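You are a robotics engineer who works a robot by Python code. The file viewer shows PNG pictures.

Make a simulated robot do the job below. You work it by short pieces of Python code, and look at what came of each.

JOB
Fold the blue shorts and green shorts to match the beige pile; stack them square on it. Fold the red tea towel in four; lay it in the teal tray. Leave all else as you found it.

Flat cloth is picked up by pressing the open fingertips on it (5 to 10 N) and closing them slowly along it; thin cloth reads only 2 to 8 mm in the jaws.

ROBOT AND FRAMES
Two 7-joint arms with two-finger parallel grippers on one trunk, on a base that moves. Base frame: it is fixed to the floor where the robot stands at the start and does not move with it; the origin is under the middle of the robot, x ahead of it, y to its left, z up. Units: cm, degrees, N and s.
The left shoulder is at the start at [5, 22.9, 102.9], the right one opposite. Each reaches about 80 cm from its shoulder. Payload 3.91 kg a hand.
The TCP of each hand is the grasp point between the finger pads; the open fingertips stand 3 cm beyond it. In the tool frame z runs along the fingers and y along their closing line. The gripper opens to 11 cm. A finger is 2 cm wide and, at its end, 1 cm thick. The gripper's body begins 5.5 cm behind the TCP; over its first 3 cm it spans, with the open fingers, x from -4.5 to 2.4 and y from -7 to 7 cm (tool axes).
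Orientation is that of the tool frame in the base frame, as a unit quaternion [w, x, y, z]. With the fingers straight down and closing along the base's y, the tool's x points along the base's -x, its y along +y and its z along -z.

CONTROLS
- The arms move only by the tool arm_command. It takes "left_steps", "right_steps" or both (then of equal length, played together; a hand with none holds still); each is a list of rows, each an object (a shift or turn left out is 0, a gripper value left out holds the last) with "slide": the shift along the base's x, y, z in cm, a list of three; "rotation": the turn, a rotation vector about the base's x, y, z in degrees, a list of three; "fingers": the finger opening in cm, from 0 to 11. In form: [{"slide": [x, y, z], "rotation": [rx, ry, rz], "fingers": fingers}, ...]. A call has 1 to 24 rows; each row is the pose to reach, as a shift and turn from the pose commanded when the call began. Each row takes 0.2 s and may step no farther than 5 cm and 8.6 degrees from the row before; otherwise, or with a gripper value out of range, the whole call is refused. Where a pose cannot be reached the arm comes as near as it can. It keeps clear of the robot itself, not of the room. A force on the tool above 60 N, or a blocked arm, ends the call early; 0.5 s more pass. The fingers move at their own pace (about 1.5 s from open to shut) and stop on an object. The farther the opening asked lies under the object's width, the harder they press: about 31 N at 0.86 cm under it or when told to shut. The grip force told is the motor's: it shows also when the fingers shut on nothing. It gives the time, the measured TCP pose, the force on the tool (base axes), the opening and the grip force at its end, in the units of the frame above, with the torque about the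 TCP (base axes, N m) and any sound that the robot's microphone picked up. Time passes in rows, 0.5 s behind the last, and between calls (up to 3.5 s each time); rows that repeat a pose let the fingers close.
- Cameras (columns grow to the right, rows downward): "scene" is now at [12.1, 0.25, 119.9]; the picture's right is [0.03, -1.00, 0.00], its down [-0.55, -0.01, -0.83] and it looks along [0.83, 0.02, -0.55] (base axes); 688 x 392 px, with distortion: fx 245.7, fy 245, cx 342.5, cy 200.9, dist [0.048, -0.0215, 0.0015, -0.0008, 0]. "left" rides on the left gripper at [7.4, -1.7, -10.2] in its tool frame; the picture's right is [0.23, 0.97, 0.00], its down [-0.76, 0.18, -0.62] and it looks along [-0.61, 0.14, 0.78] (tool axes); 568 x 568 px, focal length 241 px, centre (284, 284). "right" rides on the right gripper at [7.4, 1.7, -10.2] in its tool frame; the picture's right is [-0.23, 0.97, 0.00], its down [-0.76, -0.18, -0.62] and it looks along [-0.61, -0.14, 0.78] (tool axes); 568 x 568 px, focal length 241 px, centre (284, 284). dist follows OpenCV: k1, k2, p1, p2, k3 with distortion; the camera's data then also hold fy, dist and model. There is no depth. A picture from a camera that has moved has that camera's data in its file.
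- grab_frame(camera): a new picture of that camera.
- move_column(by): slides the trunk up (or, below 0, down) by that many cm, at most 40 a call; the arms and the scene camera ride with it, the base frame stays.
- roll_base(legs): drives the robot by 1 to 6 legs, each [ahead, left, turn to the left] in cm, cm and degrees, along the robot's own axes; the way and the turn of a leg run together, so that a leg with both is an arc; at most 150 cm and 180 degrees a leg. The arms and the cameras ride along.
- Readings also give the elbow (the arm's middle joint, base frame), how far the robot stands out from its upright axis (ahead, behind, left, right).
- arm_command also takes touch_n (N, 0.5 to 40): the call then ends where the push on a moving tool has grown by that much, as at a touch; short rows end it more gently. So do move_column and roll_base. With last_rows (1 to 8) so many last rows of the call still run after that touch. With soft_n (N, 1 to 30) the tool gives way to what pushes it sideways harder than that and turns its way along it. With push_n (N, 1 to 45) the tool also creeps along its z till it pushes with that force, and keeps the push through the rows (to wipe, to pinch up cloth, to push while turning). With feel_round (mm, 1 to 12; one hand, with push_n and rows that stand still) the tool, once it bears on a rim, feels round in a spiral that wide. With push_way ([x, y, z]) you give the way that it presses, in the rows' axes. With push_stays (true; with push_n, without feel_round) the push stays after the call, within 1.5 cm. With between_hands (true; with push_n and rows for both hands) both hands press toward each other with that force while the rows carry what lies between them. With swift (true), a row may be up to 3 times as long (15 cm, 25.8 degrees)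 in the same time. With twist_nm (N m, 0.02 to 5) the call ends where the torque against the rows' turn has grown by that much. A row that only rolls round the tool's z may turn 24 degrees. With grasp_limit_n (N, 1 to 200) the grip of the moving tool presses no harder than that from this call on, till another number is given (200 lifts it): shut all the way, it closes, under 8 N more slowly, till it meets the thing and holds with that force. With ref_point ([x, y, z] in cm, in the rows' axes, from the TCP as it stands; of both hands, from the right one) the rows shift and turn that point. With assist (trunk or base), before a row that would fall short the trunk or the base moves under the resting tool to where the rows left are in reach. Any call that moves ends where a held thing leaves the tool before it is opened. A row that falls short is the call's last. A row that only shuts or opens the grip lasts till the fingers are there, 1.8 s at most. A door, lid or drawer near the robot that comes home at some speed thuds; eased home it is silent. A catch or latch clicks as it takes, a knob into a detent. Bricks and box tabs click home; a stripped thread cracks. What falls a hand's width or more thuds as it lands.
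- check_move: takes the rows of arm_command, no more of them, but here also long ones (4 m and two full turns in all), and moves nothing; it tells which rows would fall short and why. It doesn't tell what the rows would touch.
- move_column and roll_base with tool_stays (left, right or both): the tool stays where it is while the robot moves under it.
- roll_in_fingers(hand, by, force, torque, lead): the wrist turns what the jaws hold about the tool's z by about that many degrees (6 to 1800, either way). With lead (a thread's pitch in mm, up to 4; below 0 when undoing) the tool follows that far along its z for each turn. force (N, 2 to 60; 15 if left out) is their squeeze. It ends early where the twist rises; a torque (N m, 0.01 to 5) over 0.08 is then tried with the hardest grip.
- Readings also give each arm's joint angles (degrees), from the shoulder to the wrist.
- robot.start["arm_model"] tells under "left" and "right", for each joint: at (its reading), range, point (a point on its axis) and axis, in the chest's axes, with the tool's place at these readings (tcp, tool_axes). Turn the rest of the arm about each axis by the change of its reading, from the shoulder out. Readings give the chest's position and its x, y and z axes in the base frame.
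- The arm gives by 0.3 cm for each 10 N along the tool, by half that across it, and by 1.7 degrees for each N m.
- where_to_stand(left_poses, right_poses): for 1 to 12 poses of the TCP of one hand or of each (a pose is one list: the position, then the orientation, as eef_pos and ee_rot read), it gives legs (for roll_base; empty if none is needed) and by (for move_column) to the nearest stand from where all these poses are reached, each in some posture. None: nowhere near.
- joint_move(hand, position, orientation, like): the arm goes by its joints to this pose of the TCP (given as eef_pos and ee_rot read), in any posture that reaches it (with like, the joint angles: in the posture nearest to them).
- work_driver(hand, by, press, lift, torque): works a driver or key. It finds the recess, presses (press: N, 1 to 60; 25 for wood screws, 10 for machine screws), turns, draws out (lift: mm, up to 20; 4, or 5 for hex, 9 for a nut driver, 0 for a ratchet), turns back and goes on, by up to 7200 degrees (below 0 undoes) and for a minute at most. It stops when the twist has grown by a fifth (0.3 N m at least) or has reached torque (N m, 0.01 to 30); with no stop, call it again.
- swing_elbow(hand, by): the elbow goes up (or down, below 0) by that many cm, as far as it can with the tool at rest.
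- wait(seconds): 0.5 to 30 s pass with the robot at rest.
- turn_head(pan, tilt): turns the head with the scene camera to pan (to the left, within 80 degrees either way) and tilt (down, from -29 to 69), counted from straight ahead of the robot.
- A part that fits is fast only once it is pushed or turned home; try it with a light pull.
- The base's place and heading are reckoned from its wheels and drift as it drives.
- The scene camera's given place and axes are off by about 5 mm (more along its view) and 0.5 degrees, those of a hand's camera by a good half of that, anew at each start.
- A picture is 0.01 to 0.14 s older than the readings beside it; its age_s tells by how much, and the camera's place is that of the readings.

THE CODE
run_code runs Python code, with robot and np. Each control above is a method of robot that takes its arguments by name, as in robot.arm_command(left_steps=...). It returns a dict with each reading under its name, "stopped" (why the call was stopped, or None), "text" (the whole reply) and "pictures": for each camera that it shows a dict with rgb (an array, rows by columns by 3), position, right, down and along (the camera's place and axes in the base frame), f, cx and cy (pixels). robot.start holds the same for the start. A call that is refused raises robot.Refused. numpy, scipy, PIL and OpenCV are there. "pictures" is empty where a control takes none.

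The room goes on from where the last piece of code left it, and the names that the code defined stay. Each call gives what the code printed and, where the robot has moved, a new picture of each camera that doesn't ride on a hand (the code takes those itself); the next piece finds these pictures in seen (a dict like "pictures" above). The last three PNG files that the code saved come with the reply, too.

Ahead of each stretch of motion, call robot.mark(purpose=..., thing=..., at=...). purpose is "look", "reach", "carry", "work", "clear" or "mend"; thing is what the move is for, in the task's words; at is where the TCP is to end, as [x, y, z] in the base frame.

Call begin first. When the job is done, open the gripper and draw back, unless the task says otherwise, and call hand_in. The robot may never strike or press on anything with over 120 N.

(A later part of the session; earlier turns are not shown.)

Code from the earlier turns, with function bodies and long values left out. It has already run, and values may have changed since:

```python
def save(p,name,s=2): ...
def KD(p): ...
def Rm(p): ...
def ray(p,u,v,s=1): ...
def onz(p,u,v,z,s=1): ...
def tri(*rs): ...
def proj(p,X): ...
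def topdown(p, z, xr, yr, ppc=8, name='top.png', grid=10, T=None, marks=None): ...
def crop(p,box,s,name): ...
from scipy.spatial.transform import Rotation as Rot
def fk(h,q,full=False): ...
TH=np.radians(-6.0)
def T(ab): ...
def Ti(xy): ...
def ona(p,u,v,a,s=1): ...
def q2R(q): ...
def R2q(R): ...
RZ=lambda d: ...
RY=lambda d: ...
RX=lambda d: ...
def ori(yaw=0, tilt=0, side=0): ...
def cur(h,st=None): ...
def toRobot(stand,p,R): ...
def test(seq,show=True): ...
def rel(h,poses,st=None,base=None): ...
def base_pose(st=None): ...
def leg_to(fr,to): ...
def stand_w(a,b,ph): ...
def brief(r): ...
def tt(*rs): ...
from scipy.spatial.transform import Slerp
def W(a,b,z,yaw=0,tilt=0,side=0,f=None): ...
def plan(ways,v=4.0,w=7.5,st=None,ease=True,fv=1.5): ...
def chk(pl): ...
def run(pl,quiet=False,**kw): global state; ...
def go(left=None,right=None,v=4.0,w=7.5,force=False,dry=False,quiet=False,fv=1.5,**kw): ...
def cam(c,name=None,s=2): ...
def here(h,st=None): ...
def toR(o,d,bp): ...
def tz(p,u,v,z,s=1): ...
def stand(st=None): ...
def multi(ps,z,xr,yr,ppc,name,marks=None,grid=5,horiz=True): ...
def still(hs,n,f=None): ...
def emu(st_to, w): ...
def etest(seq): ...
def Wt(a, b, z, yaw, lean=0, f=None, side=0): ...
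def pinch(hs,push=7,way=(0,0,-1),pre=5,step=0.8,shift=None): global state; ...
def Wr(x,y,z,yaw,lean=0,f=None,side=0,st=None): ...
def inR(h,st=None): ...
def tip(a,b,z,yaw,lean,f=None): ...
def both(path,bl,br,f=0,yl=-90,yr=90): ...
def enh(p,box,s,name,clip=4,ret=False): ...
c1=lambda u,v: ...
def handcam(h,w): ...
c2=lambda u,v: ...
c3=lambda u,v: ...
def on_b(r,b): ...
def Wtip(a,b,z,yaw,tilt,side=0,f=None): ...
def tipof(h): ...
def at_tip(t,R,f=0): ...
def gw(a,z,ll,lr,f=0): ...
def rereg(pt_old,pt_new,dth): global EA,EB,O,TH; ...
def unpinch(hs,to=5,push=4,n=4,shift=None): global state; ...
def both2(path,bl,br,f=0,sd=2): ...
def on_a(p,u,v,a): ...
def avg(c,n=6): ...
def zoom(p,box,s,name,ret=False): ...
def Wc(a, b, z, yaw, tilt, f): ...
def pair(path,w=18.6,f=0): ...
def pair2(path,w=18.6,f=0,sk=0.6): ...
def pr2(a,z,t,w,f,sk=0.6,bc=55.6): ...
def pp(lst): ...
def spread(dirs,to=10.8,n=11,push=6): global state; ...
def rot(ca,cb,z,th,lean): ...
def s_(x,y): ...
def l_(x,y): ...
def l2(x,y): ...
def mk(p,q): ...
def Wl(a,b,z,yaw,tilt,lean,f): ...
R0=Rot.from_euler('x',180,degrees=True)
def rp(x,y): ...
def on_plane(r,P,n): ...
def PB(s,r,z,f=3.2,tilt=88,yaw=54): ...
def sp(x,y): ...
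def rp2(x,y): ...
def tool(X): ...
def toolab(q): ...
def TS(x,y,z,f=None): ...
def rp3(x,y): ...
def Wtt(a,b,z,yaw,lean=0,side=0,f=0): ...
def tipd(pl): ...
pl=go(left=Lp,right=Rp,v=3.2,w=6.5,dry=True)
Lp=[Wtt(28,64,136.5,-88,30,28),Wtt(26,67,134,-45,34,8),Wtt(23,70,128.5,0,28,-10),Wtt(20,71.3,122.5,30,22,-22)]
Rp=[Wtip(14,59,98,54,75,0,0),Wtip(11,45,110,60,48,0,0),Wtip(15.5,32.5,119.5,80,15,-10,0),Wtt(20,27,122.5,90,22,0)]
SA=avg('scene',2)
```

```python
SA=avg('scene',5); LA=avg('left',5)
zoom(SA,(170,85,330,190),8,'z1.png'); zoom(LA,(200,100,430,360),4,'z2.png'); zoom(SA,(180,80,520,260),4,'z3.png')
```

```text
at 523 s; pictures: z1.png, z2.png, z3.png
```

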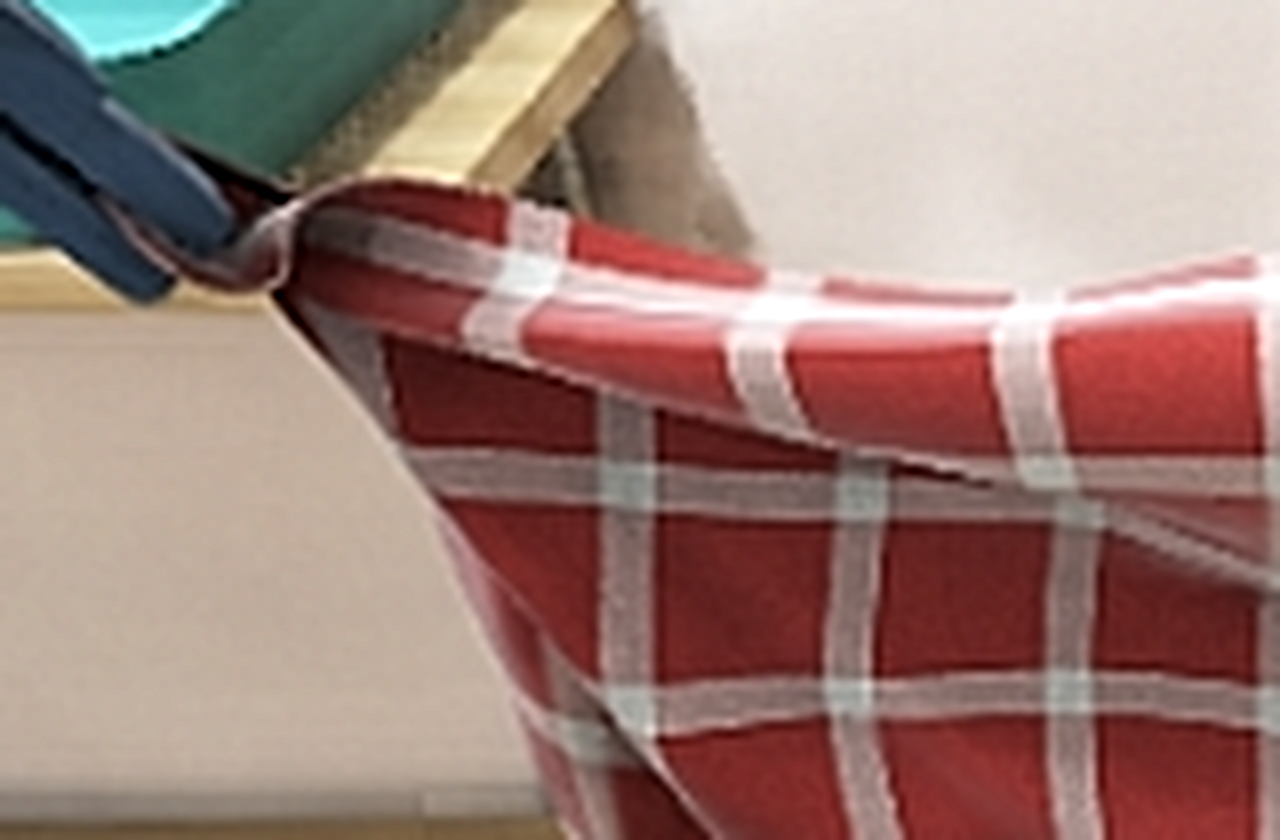

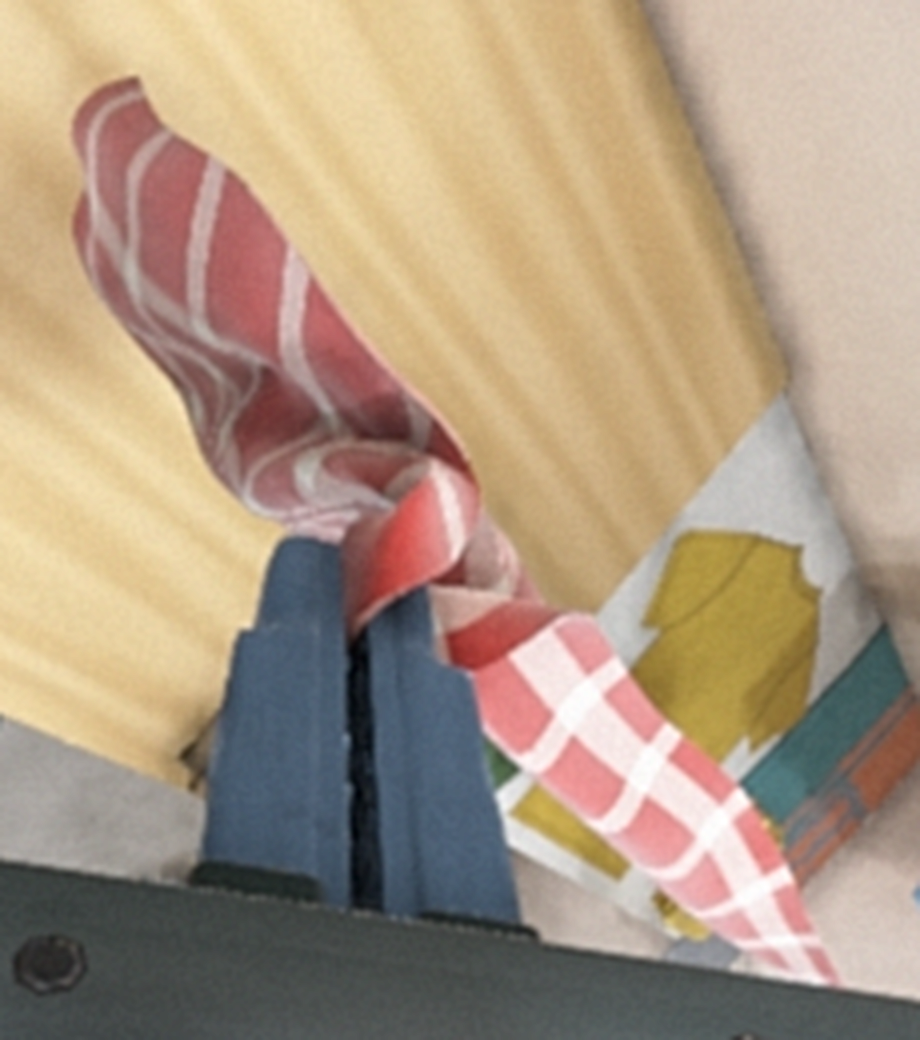

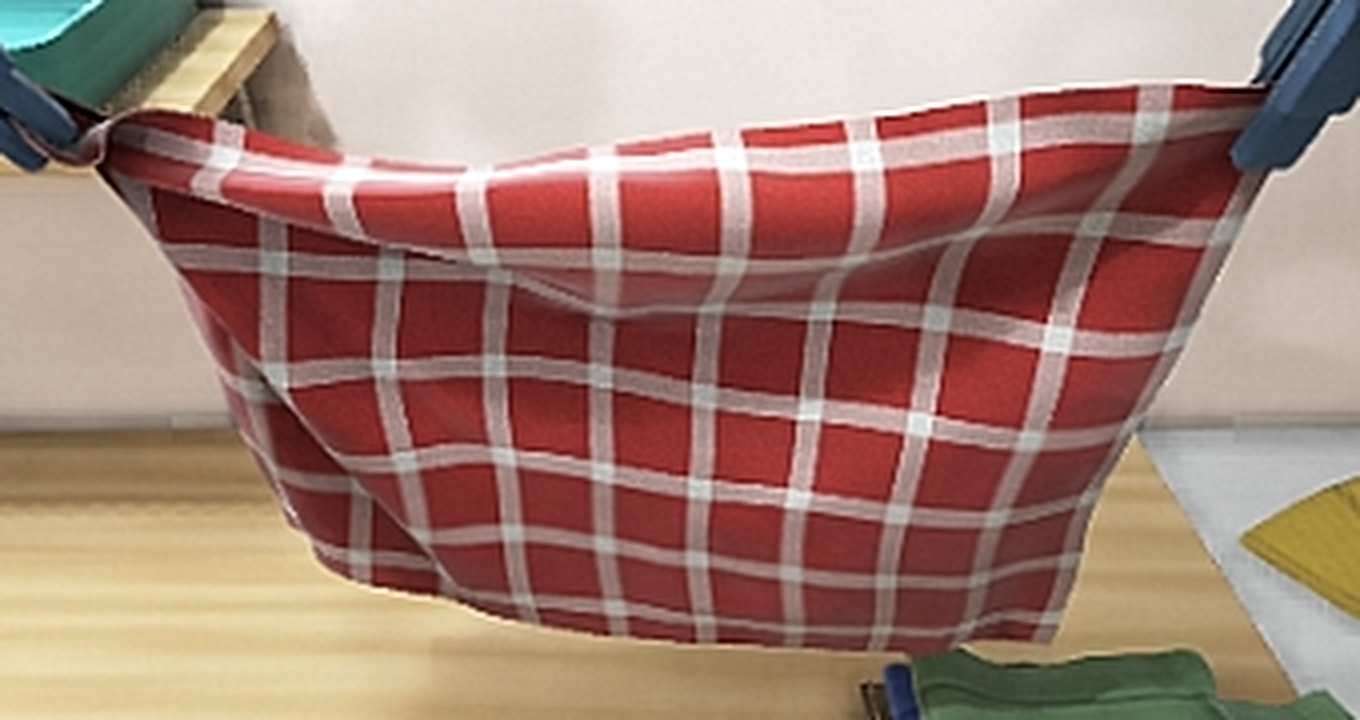

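```python
robot.mark(purpose='carry',thing='red tea towel',at=[*T([12,41]),125])
state=robot.roll_base(legs=[leg_to(base_pose(),stand_w(-34.5,63,0))]); brief(state); print(stand(),tipof('left'),tipof('right'))
def low(pose,h):
    p,Rr,_=pose; sy=-1 if h=='left' else 1
    P=[[x,y,z] for x in(-4.5,2.4) for y in(-7,7) for z in(-5.5,-8.5)]+[[7.4+x,1.7*sy+y,-10.2+z] for x in(-2.3,2.3) for y in(-2.3,2.3) for z in(-2.3,2.3)]
    X=p+Rr.apply(P); A=np.array([np.r_[Ti(x),x[2]] for x in X]); return A
def rep(pose,h):
    A=low(pose,h); return 'minz %.1f maxa %.1f (z %.1f) b %.1f..%.1f'%(A[:,2].min(),A[:,0].max(),A[A[:,0].argmax(),2],A[:,1].min(),A[:,1].max())
for nm,ps,h in [('far L',Wtt(30,86,113,70,28,-45),'left'),('end L',Wtt(1.5,86,79.8,10,10,-45),'left'),('end L2',Wtt(1.5,86,79.8,25,15,-42),'left'),('far R',Wtt(30,41,113,90,30,0),'right'),('end R',Wtt(1.5,41,79.8,90,42,0),'right')]:
    print(nm,rep(ps,h))
SA=avg('scene',3); save(SA,'s0.png',2)
```

```text
stopped None; time 525.5; robot x, y, heading [27.91, 41.02, -4.0]; chest position [28.05, 40.96, 122.03]; stands out [50.0, 30.0, 55.0, 52.0]; 
left ab z [ 12.5  86.  125.1] F [0.1, 0.4, 0.9] gap 0.19 grip 30.8 q [143.9, 57.6, -121.5, 105.3, -59.8, 68.2, 75.9] elb [-18. 111. 136.]
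right ab z [ 12.   40.6 125.3] F [0.5, 0.0, 0.2] gap 0.19 grip 31.0 q [107.2, 49.2, -71.7, 105.8, -88.9, 105.5, -33.1] elb [ -9.  18. 129.]
  > stops so far: 1
[-3.42291135e+01  6.30180615e+01  8.88178420e-16] [ 13.56423892  84.95898682 122.50195922] [ 13.10995969  40.61546985 122.49115012]
far L minz 112.2 maxa 32.5 (z 120.9) b 87.3..103.3
end L minz 80.7 maxa 9.1 (z 87.8) b 86.1..101.9
end L2 minz 80.8 maxa 7.4 (z 87.0) b 85.2..103.0
far R minz 116.9 maxa 31.8 (z 123.9) b 36.5..50.7
end R minz 81.4 maxa 1.0 (z 90.8) b 36.5..50.7
at 526 s; pictures: scene, s0.png
```

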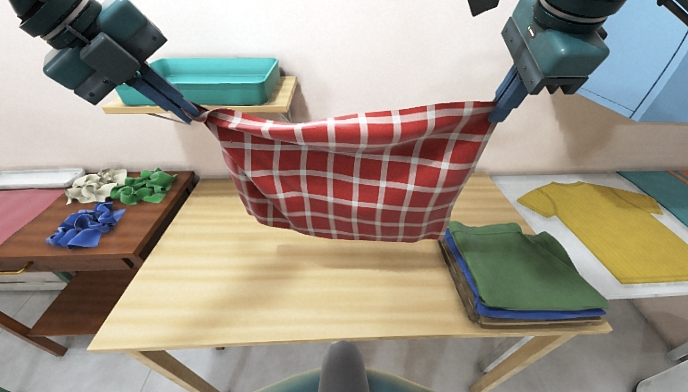

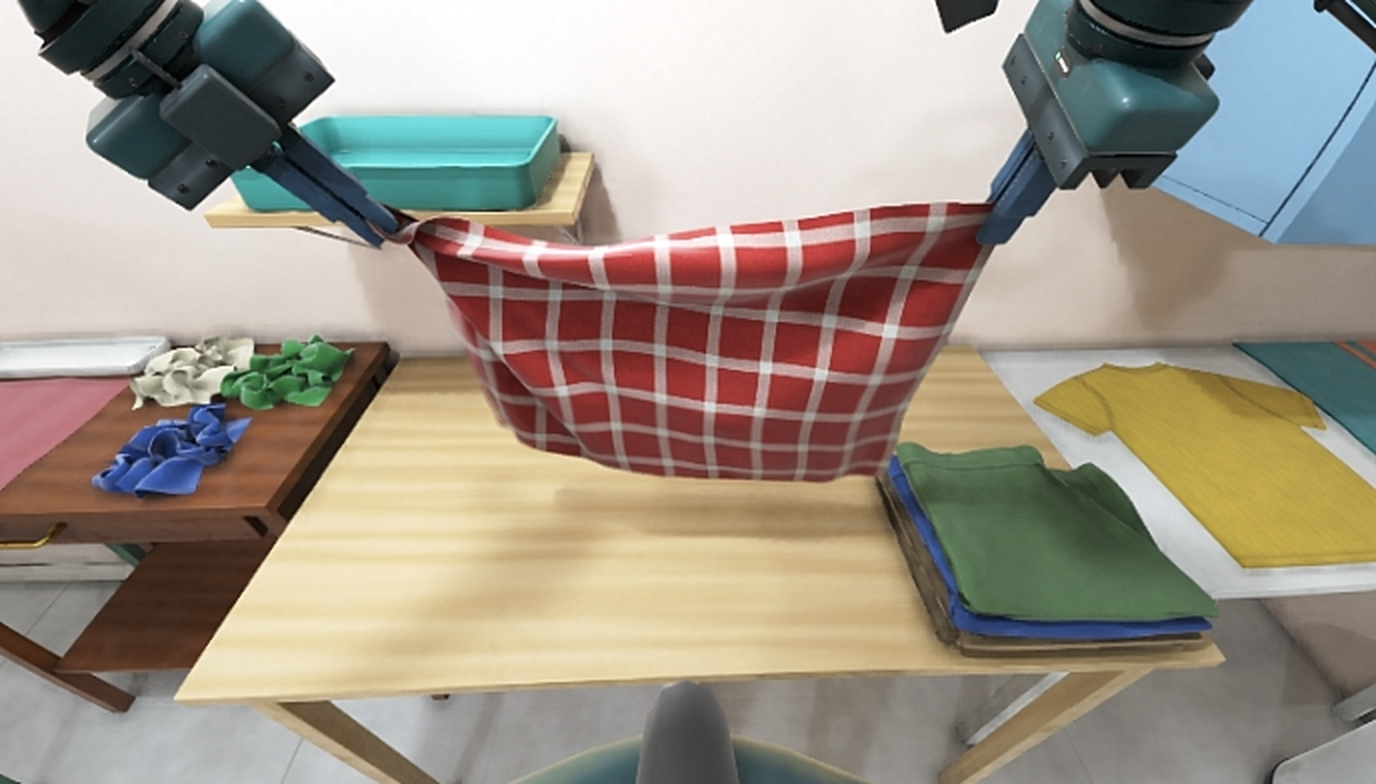

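```python
print('table',tz(SA,177/2,697/2,77.7),tz(SA,1222/2,650/2,77.7),tz(SA,600/2,683/2,77.7))
print('wall',tz(SA,397/2,357/2,77.7),tz(SA,975/2,349/2,77.7))
print('shelf',tz(SA,576/2,224/2,112.6),tz(SA,208/2,227/2,112.6),tz(SA,576/2,211/2,114.5))
robot.mark(purpose='carry',thing='red tea towel',at=[*T([14,41.5]),118])
go(left=[Wtt(15,87,115.5,68,26,-45)],right=[Wtt(15,41.6,115,90,28,0)],v=2.5,w=6)
SA=avg('scene',3); zoom(SA,(180,100,520,280),4,'z3.png'); LA=avg('left',2); save(LA,'l0.png',1.3)
```

```text
table [ -3.4 117.6] [1.4 1.1] [-2.4 72.3]
wall [ 57.4 120.5] [60.2  3.7]
shelf [38.9 76.7] [ 37.1 120.7] [38.2 76.3]
stopped None; time 528.5; robot x, y, heading [27.9, 41.04, -4.0]; chest position [28.07, 40.96, 122.09]; stands out [51.0, 30.0, 59.0, 53.0]; 
left ab z [ 13.7  88.8 117.4] F [0.4, -0.5, 1.1] gap 0.19 grip 31.2 q [130.9, 74.6, -123.3, 109.8, -54.2, 47.3, 102.3] elb [-21. 115. 128.]
right ab z [ 13.6  41.6 117.6] F [0.6, 0.6, 0.2] gap 0.19 grip 31.0 q [101.3, 53.4, -79.4, 115.3, -100.0, 91.6, -29.2] elb [-10.  16. 126.]
  > left joints allow a turn about the tool's z of: [280.0, -70.0]
  > right joints allow a turn about the tool's z of: [200.0, -140.0]
  > stops so far: 1
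at 529 s; pictures: scene, z3.png, l0.png
```

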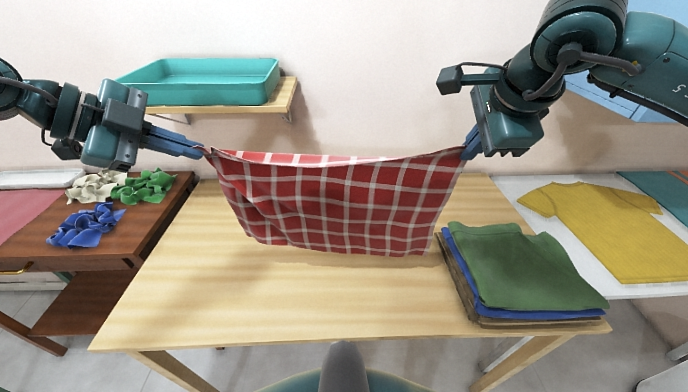

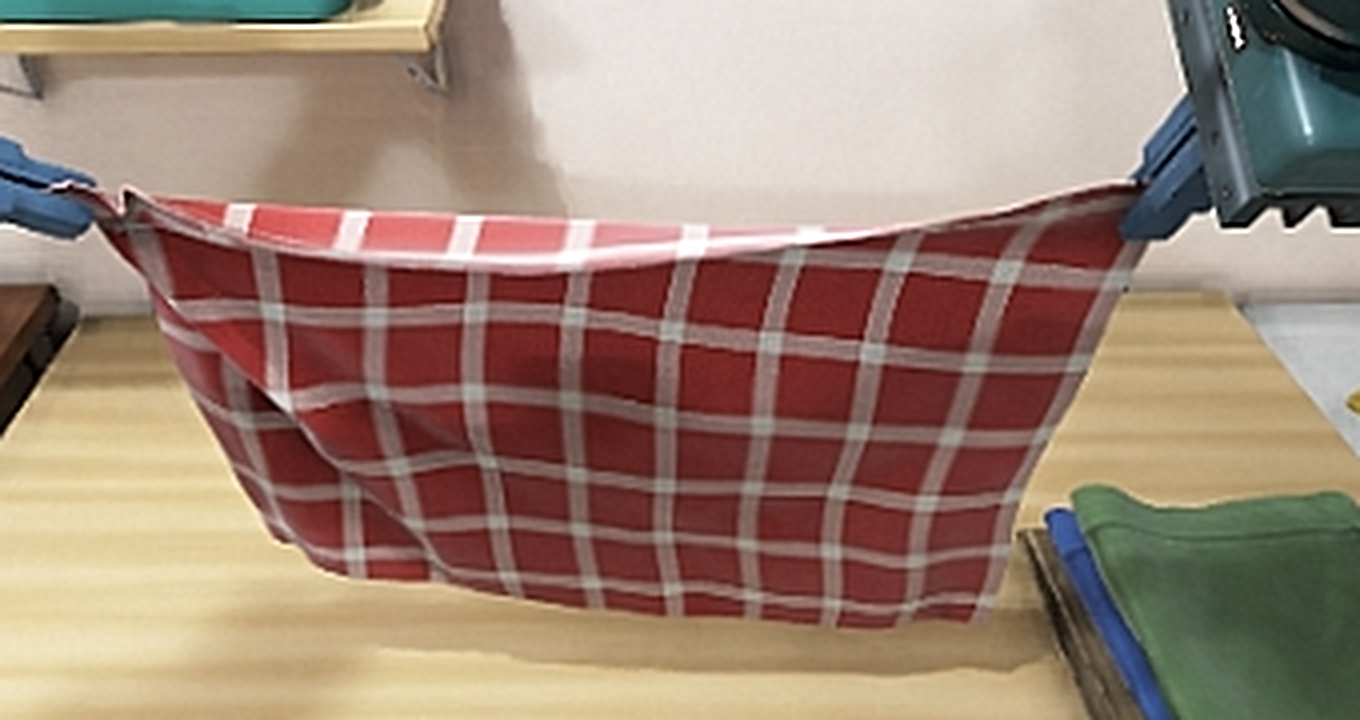

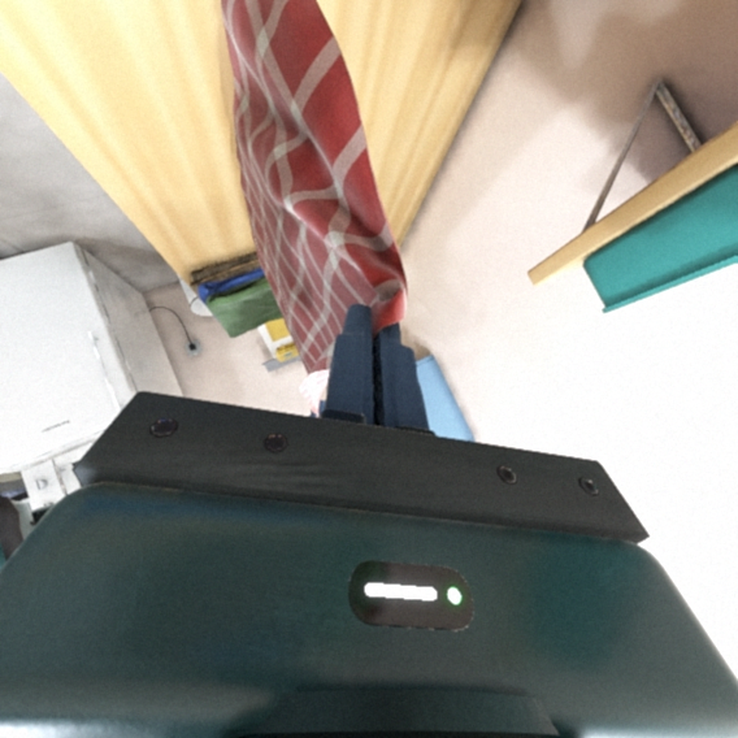

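```python
zoom(LA,(390,150,500,260),8,'z1.png'); zoom(SA,(250,50,320,130),10,'z2.png')
print(tt(ray(SA,288,112),ray(LA,534/1.3,284/1.3)),tt(ray(SA,288.5,105.5),ray(LA,528/1.3,272/1.3)))
print('tray rim corner',tt(ray(SA,267,83),ray(LA,604/1.3,311/1.3)))
def Wll(a,b,z,yaw,side,lean,f=0):
    Rr=RZ(np.degrees(TH))*RY(-lean)*RX(side)*RZ(yaw)*R0; return (np.r_[T([a,b]),z]-Rr.apply([0,0,3]),Rr,f)
for yaw,side,lean in [(60,-40,34),(70,-40,35),(75,-45,35),(80,-40,35)]:
    print(yaw,side,lean,np.degrees((Wll(0,0,0,yaw,side,lean)[1]*cur('left')[1].inv()).magnitude()).round(1))
print(rep(Wll(2,41,80,90,15,42),'right'),'|',rep(Wll(2,87,80,5,-46,6),'left'))
```

```text
(array([ 35.5,  76. , 114.7]), [0.56, 0.56]) (array([ 36.5,  75.8, 114.4]), [0.75, 0.75])
tray rim corner (array([ 36.9,  80. , 120.2]), [0.1, 0.1])
60 -40 34 31.4
70 -40 35 22.0
75 -45 35 17.9
80 -40 35 12.0
minz 80.6 maxa 2.5 (z 89.9) b 33.7..47.5 | minz 80.6 maxa 10.9 (z 88.4) b 88.0..101.5
at 529 s; pictures: z1.png, z2.png
```

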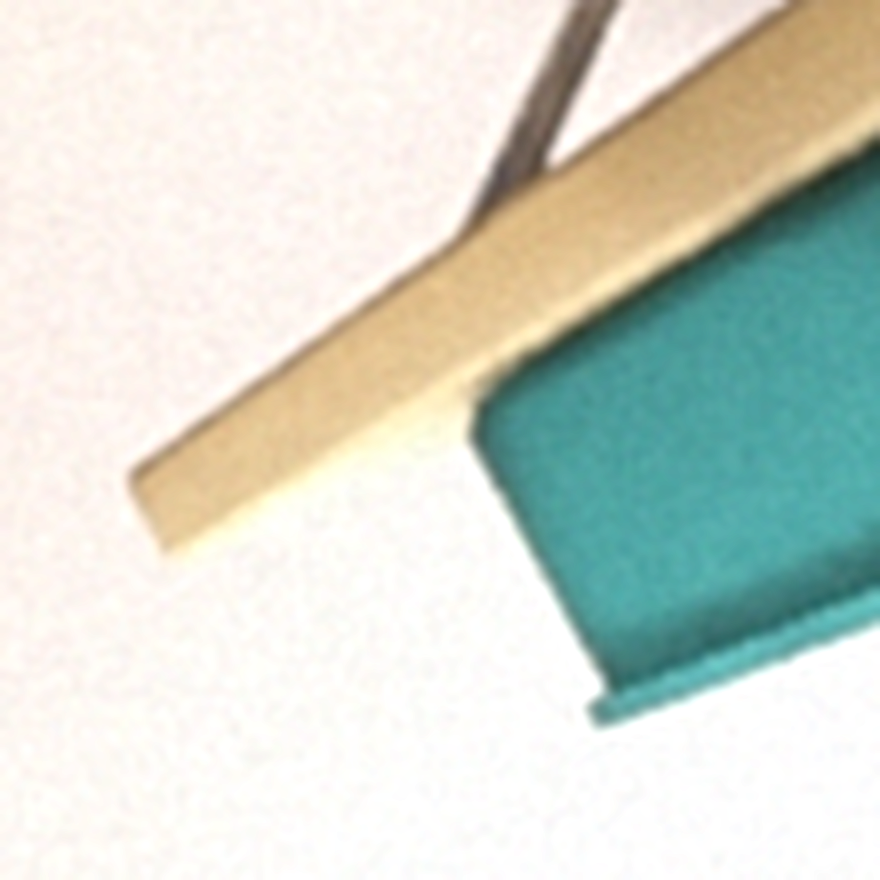

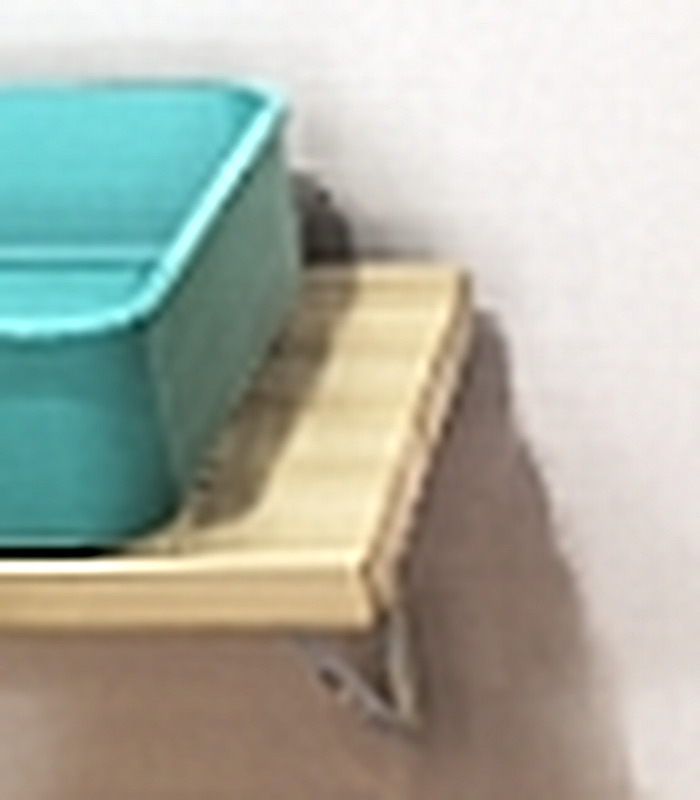

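```python
print('pile left edge',tz(SA,438.5,240,77.7),tz(SA,475,326,77.7))
A_=[16.5,19.5,23.5,27.5,30,27.5,24,20.5,17,13.7,10.5,7.7,5.7,4.6]
Z_=[114.8,114.3,113.6,112.8,111.8,109,106,102.7,99.2,95.6,92,88.7,86.3,85]
Bs=[0.4,1.2,2.0,2.6,3,3,3,3,3,3,3,3,3,3]
RL0=cur('left')[1]; RR0=cur('right')[1]
RL1=Wll(0,0,0,80,-42,36)[1]; RL2=Wll(0,0,0,22,-46,14)[1]
RR1=Wll(0,0,0,90,10,32)[1]; RR2=Wll(0,0,0,90,15,40)[1]
sl=Slerp([0,5,14],Rot.concatenate([RL0,RL1,RL2])); sr=Slerp([0,5,14],Rot.concatenate([RR0,RR1,RR2]))
def tp(a,b,z,Rr,f=0): return (np.r_[T([a,b]),z]-Rr.apply([0,0,3]),Rr,f)
pl={'left':[tp(a-0.5*min(1,i/4),87+s-0.3*min(1,i/4),z+0.5*(1-i/13),sl(i+1)) for i,(a,z,s) in enumerate(zip(A_,Z_,Bs))],
    'right':[tp(a+0.5*min(1,i/4),41.6+s,z,sr(i+1)) for i,(a,z,s) in enumerate(zip(A_,Z_,Bs))]}
print(chk(pl),tipd(pl))
for h in pl:
    al=[cur(h)+(0,)]+pl[h]
    print(h,[round(float(np.linalg.norm(al[i+1][0]-al[i][0])),1) for i in range(14)],[round(float(np.degrees((al[i+1][1]*al[i][1].inv()).magnitude())),1) for i in range(14)])
for i in (3,4,5,6,7,13): print(i,rep(pl['left'][i],'left'),'|',rep(pl['right'][i],'right'))
```

```text
pile left edge [26.1 33.4] [ 1.  32.4]
every row is in reach [45.4 45.3 45.3 45.2 45.1 45.1 45.1 45.1 45.1 45.1 45.1 45.1 45.1 45.1]
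left [1.5, 3.0, 4.0, 4.0, 2.6, 3.7, 4.6, 4.8, 4.9, 4.8, 4.8, 4.3, 3.1, 1.6] [2.6, 2.6, 2.6, 2.6, 2.6, 5.1, 5.1, 5.1, 5.1, 5.1, 5.1, 5.1, 5.1, 5.1]
right [1.5, 3.2, 4.2, 4.2, 2.8, 3.8, 4.7, 4.9, 5.0, 4.9, 4.9, 4.4, 3.2, 1.7] [2.2, 2.2, 2.2, 2.2, 2.2, 1.0, 1.0, 1.0, 1.0, 1.0, 1.0, 1.0, 1.0, 1.0]
3 minz 112.7 maxa 29.9 (z 121.8) b 91.0..107.2 | minz 115.8 maxa 29.8 (z 123.1) b 38.1..52.3
4 minz 111.5 maxa 32.2 (z 120.9) b 91.2..107.7 | minz 114.5 maxa 32.4 (z 121.9) b 38.2..52.3
5 minz 108.6 maxa 29.8 (z 118.4) b 91.0..107.9 | minz 111.5 maxa 29.8 (z 119.1) b 38.1..52.1
6 minz 105.6 maxa 26.4 (z 115.6) b 90.7..108.0 | minz 108.3 maxa 26.2 (z 116.1) b 38.0..52.0
7 minz 102.3 maxa 23.6 (z 107.1) b 90.6..108.0 | minz 104.8 maxa 22.5 (z 112.8) b 37.9..51.9
13 minz 85.5 maxa 11.7 (z 92.4) b 90.1..106.0 | minz 85.9 maxa 5.9 (z 94.9) b 37.3..51.1
at 529 s; pictures: scene
```

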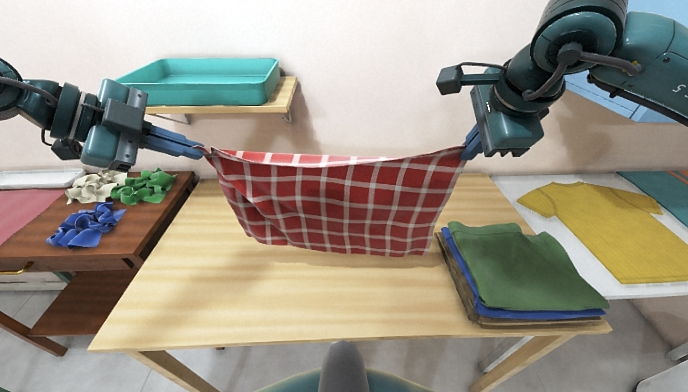

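```python
Z_[8]=99.4; Z_[9]=95.8; Z_[10]=92.2
pl={'left':[tp(a-0.5*min(1,i/4),87+s*0.8-0.6*min(1,i/9),z+0.5*(1-i/13),sl(i+1)) for i,(a,z,s) in enumerate(zip(A_,Z_,Bs))],
    'right':[tp(a+0.5*min(1,i/4),41.6+s*0.8,z,sr(i+1)) for i,(a,z,s) in enumerate(zip(A_,Z_,Bs))]}
mx=max(np.linalg.norm(pl[h][i+1][0]-pl[h][i][0]) for h in pl for i in range(13)); print(mx); assert mx<4.97
robot.mark(purpose='carry',thing='red tea towel',at=[*T([3,44]),87.3])
run(pl)
SA=avg('scene',3); zoom(SA,(170,180,520,360),4,'z3.png'); LA=avg('left',2); save(LA,'l0.png',1.3); RA=avg('right',2); save(RA,'r0.png',1.3)
```

```text
4.929480425368828
stopped None; time 533.5; robot x, y, heading [27.9, 41.04, -4.0]; chest position [28.04, 40.96, 121.97]; stands out [45.0, 30.0, 59.0, 54.0]; 
left ab z [ 3.6 91.  87. ] F [0.6, 0.6, 1.2] gap 0.19 grip 30.8 q [73.6, 76.1, -114.2, 102.2, -36.5, 34.1, -5.2] elb [-20. 115. 119.]
right ab z [ 3.3 43.3 87.2] F [0.5, 0.0, 0.2] gap 0.19 grip 31.3 q [-5.0, 51.6, -31.5, 130.3, -163.0, 54.5, -40.0] elb [-29.  16. 102.]
  > left joints allow a turn about the tool's z of: [170.0, -190.0]
  > right joints allow a turn about the tool's z of: [140.0, -130.0]
  > stops so far: 1
at 534 s; pictures: scene, z3.png, l0.png, r0.png
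```

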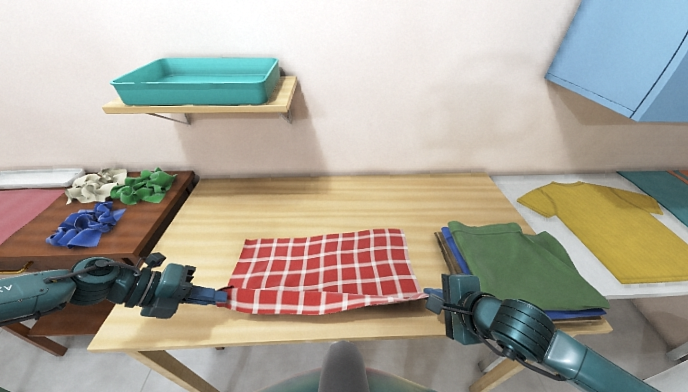

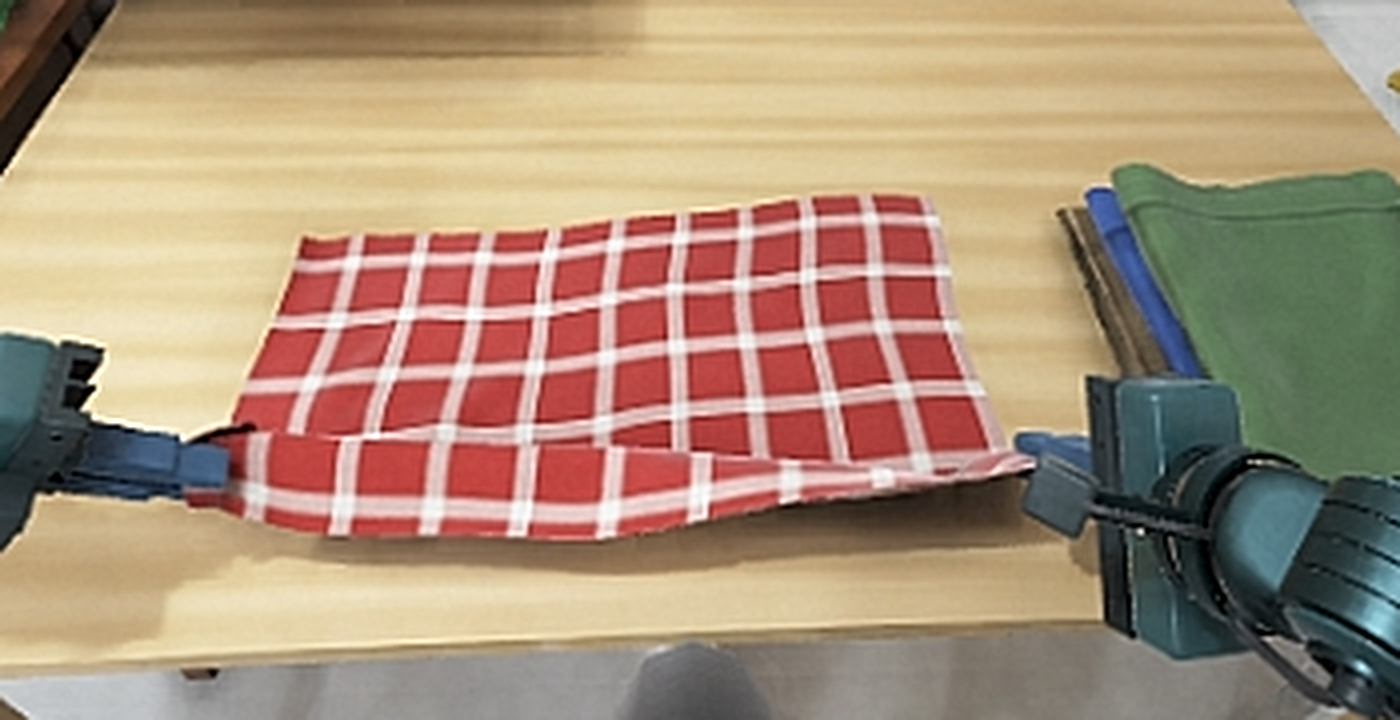

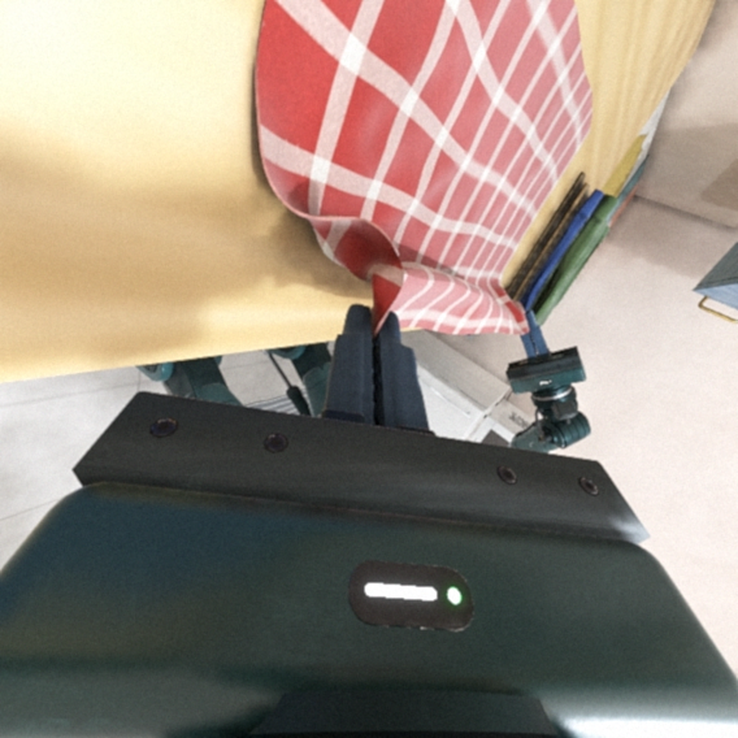

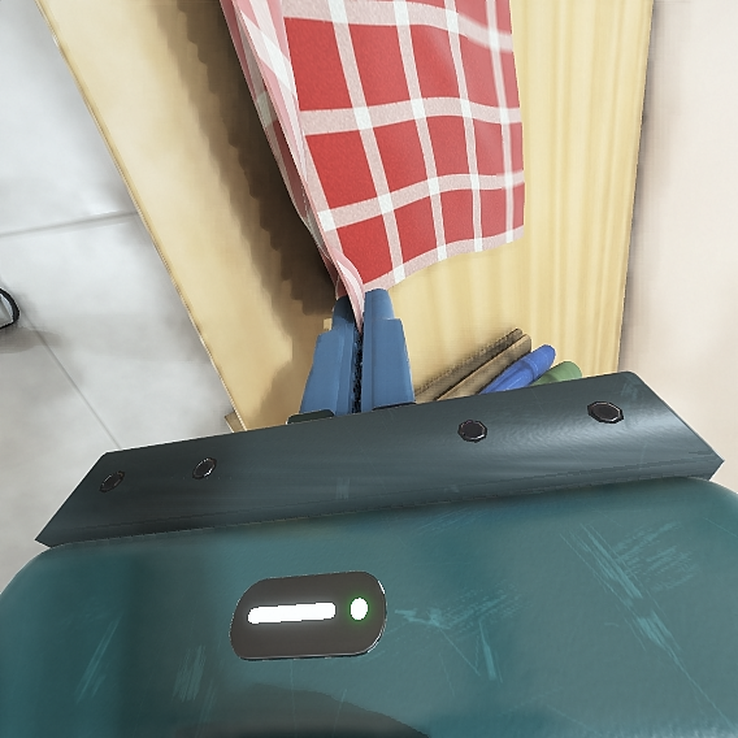

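```python
SA=avg('scene',4)
def s4(x,y,z=77.9): return tz(SA,170+(x+.5)/4-.5,180+(y+.5)/4-.5,z)
print('C',s4(303,238),'mid',s4(620,218),'A',s4(932,198))
print('left edge stripes',[s4(*q) for q in[(297,267),(275,323),(245,388)]])
print('right edge stripes',[s4(*q) for q in[(936,218),(948,270),(960,325),(982,386)]])
print('table edge',s4(0,668,77.7),s4(600,645,77.7),s4(1090,622,77.7))
print(tipof('left'),tipof('right'))
multi([SA],77.9,(-10,40),(30,105),14,'z1.png',[],5)
```

```text
C [26.1 92.8] mid [28.  68.6] A [30.2 43.7]
left edge stripes [array([23.4, 92.4]), array([18.5, 92.5]), array([13.4, 92.9])]
right edge stripes [array([28.1, 43.7]), array([23. , 43.8]), array([18.2, 43.9]), array([13.4, 43.4])]
table edge [ -3.1 100.3] [-2.4 68. ] [-1.1 40.6]
[ 4.06085436 88.80444796 84.98702104] [ 5.13277858 44.05009302 84.97297811]
at 534 s; pictures: z1.png
```

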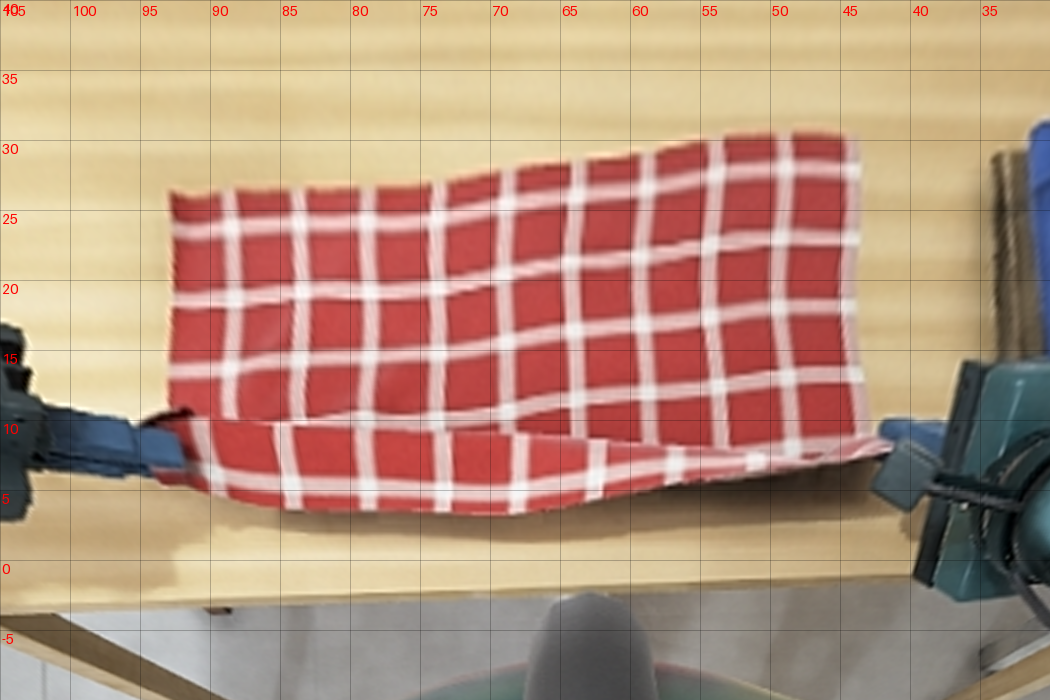

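```python
Lw=[Wll(-1.5,89.2,85,12,-46,8),Wll(-3.8,89.4,82.8,6,-46,5),Wll(-4.9,89.4,80.2,4,-46,4)]
Rw=[Wll(3.0,44.1,85,90,15,36),Wll(1.7,44.2,82.6,90,15,36),Wll(0.6,44.2,80.0,90,15,36)]
pl=go(left=Lw,right=Rw,v=2,w=5,dry=True); print(tipd(pl)); print(rep(Lw[-1],'left'),'|',rep(Rw[-1],'right'))
```

```text
CHECK 7 every row is in reach
[44.9 45.1 45.3 45.4 45.5 45.5 45.5]
minz 81.0 maxa 4.3 (z 88.4) b 90.4..103.8 | minz 81.6 maxa 2.1 (z 89.8) b 36.9..50.7
at 534 s; pictures: scene
```

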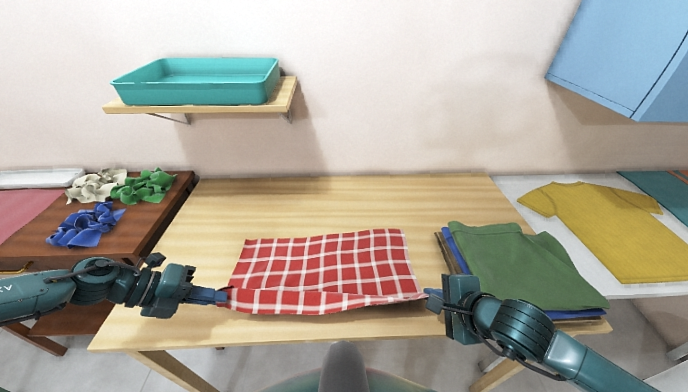

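```python
robot.mark(purpose='carry',thing='red tea towel',at=[*T([-1,43.5]),82.3])
go(left=Lw,right=Rw,v=2,w=5)
SA=avg('scene',3); zoom(SA,(170,200,520,370),4,'z3.png'); LA=avg('left',2); save(LA,'l0.png',1.3); RA=avg('right',2); save(RA,'r0.png',1.3)
```

```text
stopped None; time 535.5; robot x, y, heading [27.9, 41.04, -4.0]; chest position [28.04, 40.95, 121.99]; stands out [39.0, 30.0, 59.0, 46.0]; 
left ab z [-5.1 91.6 82.3] F [0.7, 0.3, 1.0] gap 0.19 grip 31.5 q [64.9, 79.5, -116.9, 105.5, -37.7, 33.2, -23.9] elb [-23. 116. 118.]
right ab z [-1.2 43.3 82.3] F [0.7, 0.0, 0.5] gap 0.19 grip 30.6 q [-24.4, 33.1, -15.8, 128.3, -164.1, 54.6, -61.7] elb [-38.  24.  97.]
  > left joints allow a turn about the tool's z of: [150.0, -210.0]
  > right joints allow a turn about the tool's z of: [90.0, -110.0]
  > stops so far: 1
at 536 s; pictures: scene, z3.png, l0.png, r0.png
```

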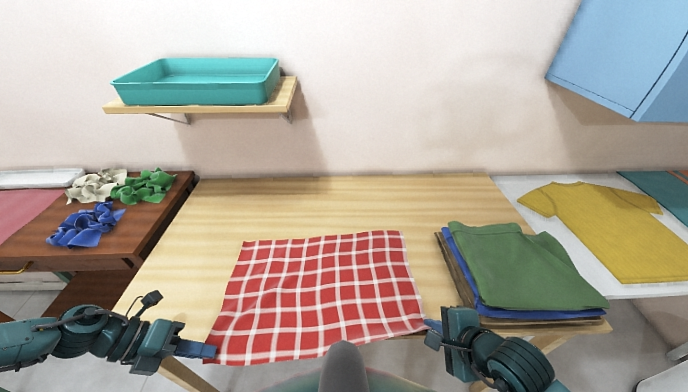

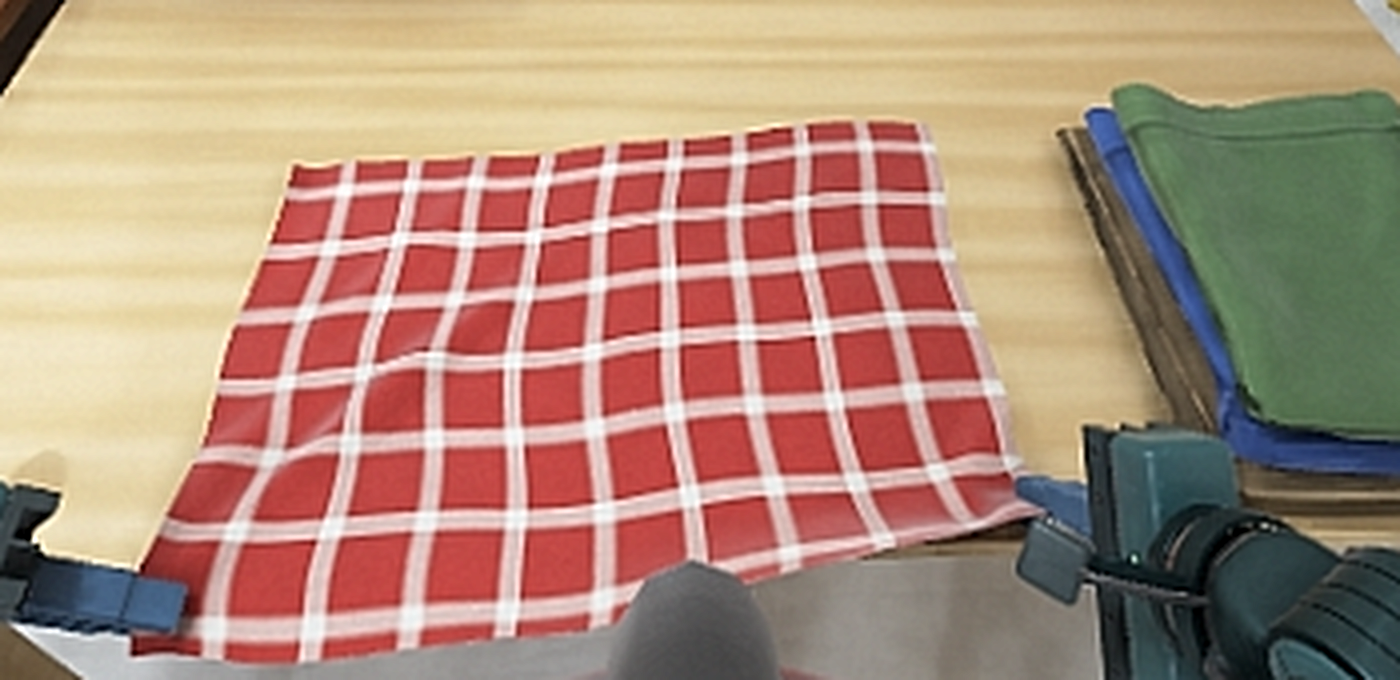

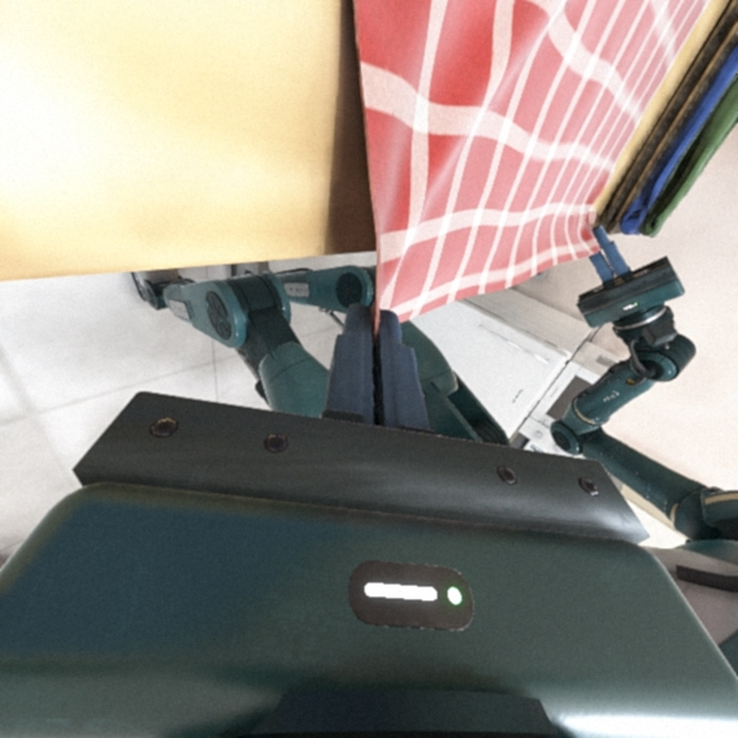

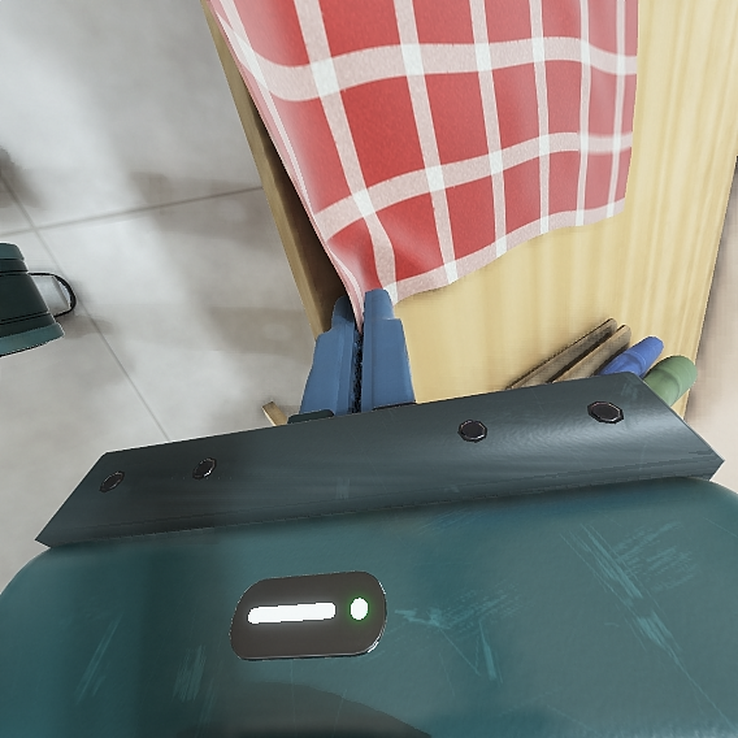

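```python
robot.mark(purpose='clear',thing='red tea towel',at=[*T([-5,42]),88])
Lw=[Wll(-5.0,89.8,80.2,4,-46,4,2.6),Wll(-5.3,93.8,80.4,4,-46,4,2.6),Wll(-4.5,95.5,85,2,-36,8,3.5)]
Rw=[Wll(0.3,44.0,80.1,90,15,36,2.6),Wll(-2.2,41.6,80.6,90,12,32,2.6),Wll(-2.0,41.5,86,80,10,26,3.5)]
go(left=Lw,right=Rw,v=[1,1.6,2.5],w=5,fv=0.7)
SA=avg('scene',4); multi([SA],77.9,(-10,40),(30,105),14,'z1.png',[],5)
import linecache
ks=[k for k in linecache.cache if k.startswith('code')]
print(len(ks))
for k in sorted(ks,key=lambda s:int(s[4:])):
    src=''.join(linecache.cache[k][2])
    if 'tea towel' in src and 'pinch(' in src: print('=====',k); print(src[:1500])
```

```text
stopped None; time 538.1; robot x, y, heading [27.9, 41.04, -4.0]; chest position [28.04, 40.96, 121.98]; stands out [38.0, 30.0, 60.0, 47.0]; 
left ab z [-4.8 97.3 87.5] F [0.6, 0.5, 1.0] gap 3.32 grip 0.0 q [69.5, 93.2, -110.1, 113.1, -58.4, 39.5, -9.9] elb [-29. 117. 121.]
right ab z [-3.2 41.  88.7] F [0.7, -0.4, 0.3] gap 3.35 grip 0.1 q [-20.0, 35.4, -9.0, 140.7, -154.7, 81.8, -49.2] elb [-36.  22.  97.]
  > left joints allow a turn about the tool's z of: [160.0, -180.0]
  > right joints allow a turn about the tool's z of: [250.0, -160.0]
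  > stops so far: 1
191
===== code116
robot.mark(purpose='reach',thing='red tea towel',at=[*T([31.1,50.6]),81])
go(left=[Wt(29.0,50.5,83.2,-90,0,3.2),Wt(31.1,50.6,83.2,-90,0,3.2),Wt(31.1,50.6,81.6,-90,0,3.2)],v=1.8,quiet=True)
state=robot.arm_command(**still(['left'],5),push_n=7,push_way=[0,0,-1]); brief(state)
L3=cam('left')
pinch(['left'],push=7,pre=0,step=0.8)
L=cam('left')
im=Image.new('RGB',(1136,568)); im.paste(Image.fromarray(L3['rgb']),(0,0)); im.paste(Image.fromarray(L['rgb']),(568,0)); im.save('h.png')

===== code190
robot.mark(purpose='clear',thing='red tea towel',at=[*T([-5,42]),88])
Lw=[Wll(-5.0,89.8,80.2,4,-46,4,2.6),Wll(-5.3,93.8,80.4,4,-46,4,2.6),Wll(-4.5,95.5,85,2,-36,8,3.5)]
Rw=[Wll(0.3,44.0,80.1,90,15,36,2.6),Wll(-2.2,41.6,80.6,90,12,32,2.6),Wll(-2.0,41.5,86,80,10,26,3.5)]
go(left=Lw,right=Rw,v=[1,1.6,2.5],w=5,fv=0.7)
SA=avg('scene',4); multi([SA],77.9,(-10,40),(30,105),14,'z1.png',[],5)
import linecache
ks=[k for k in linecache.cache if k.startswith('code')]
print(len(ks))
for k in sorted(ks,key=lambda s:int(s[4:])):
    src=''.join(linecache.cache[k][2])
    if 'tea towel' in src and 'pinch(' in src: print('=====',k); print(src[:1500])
at 538 s; pictures: scene, z1.png
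```

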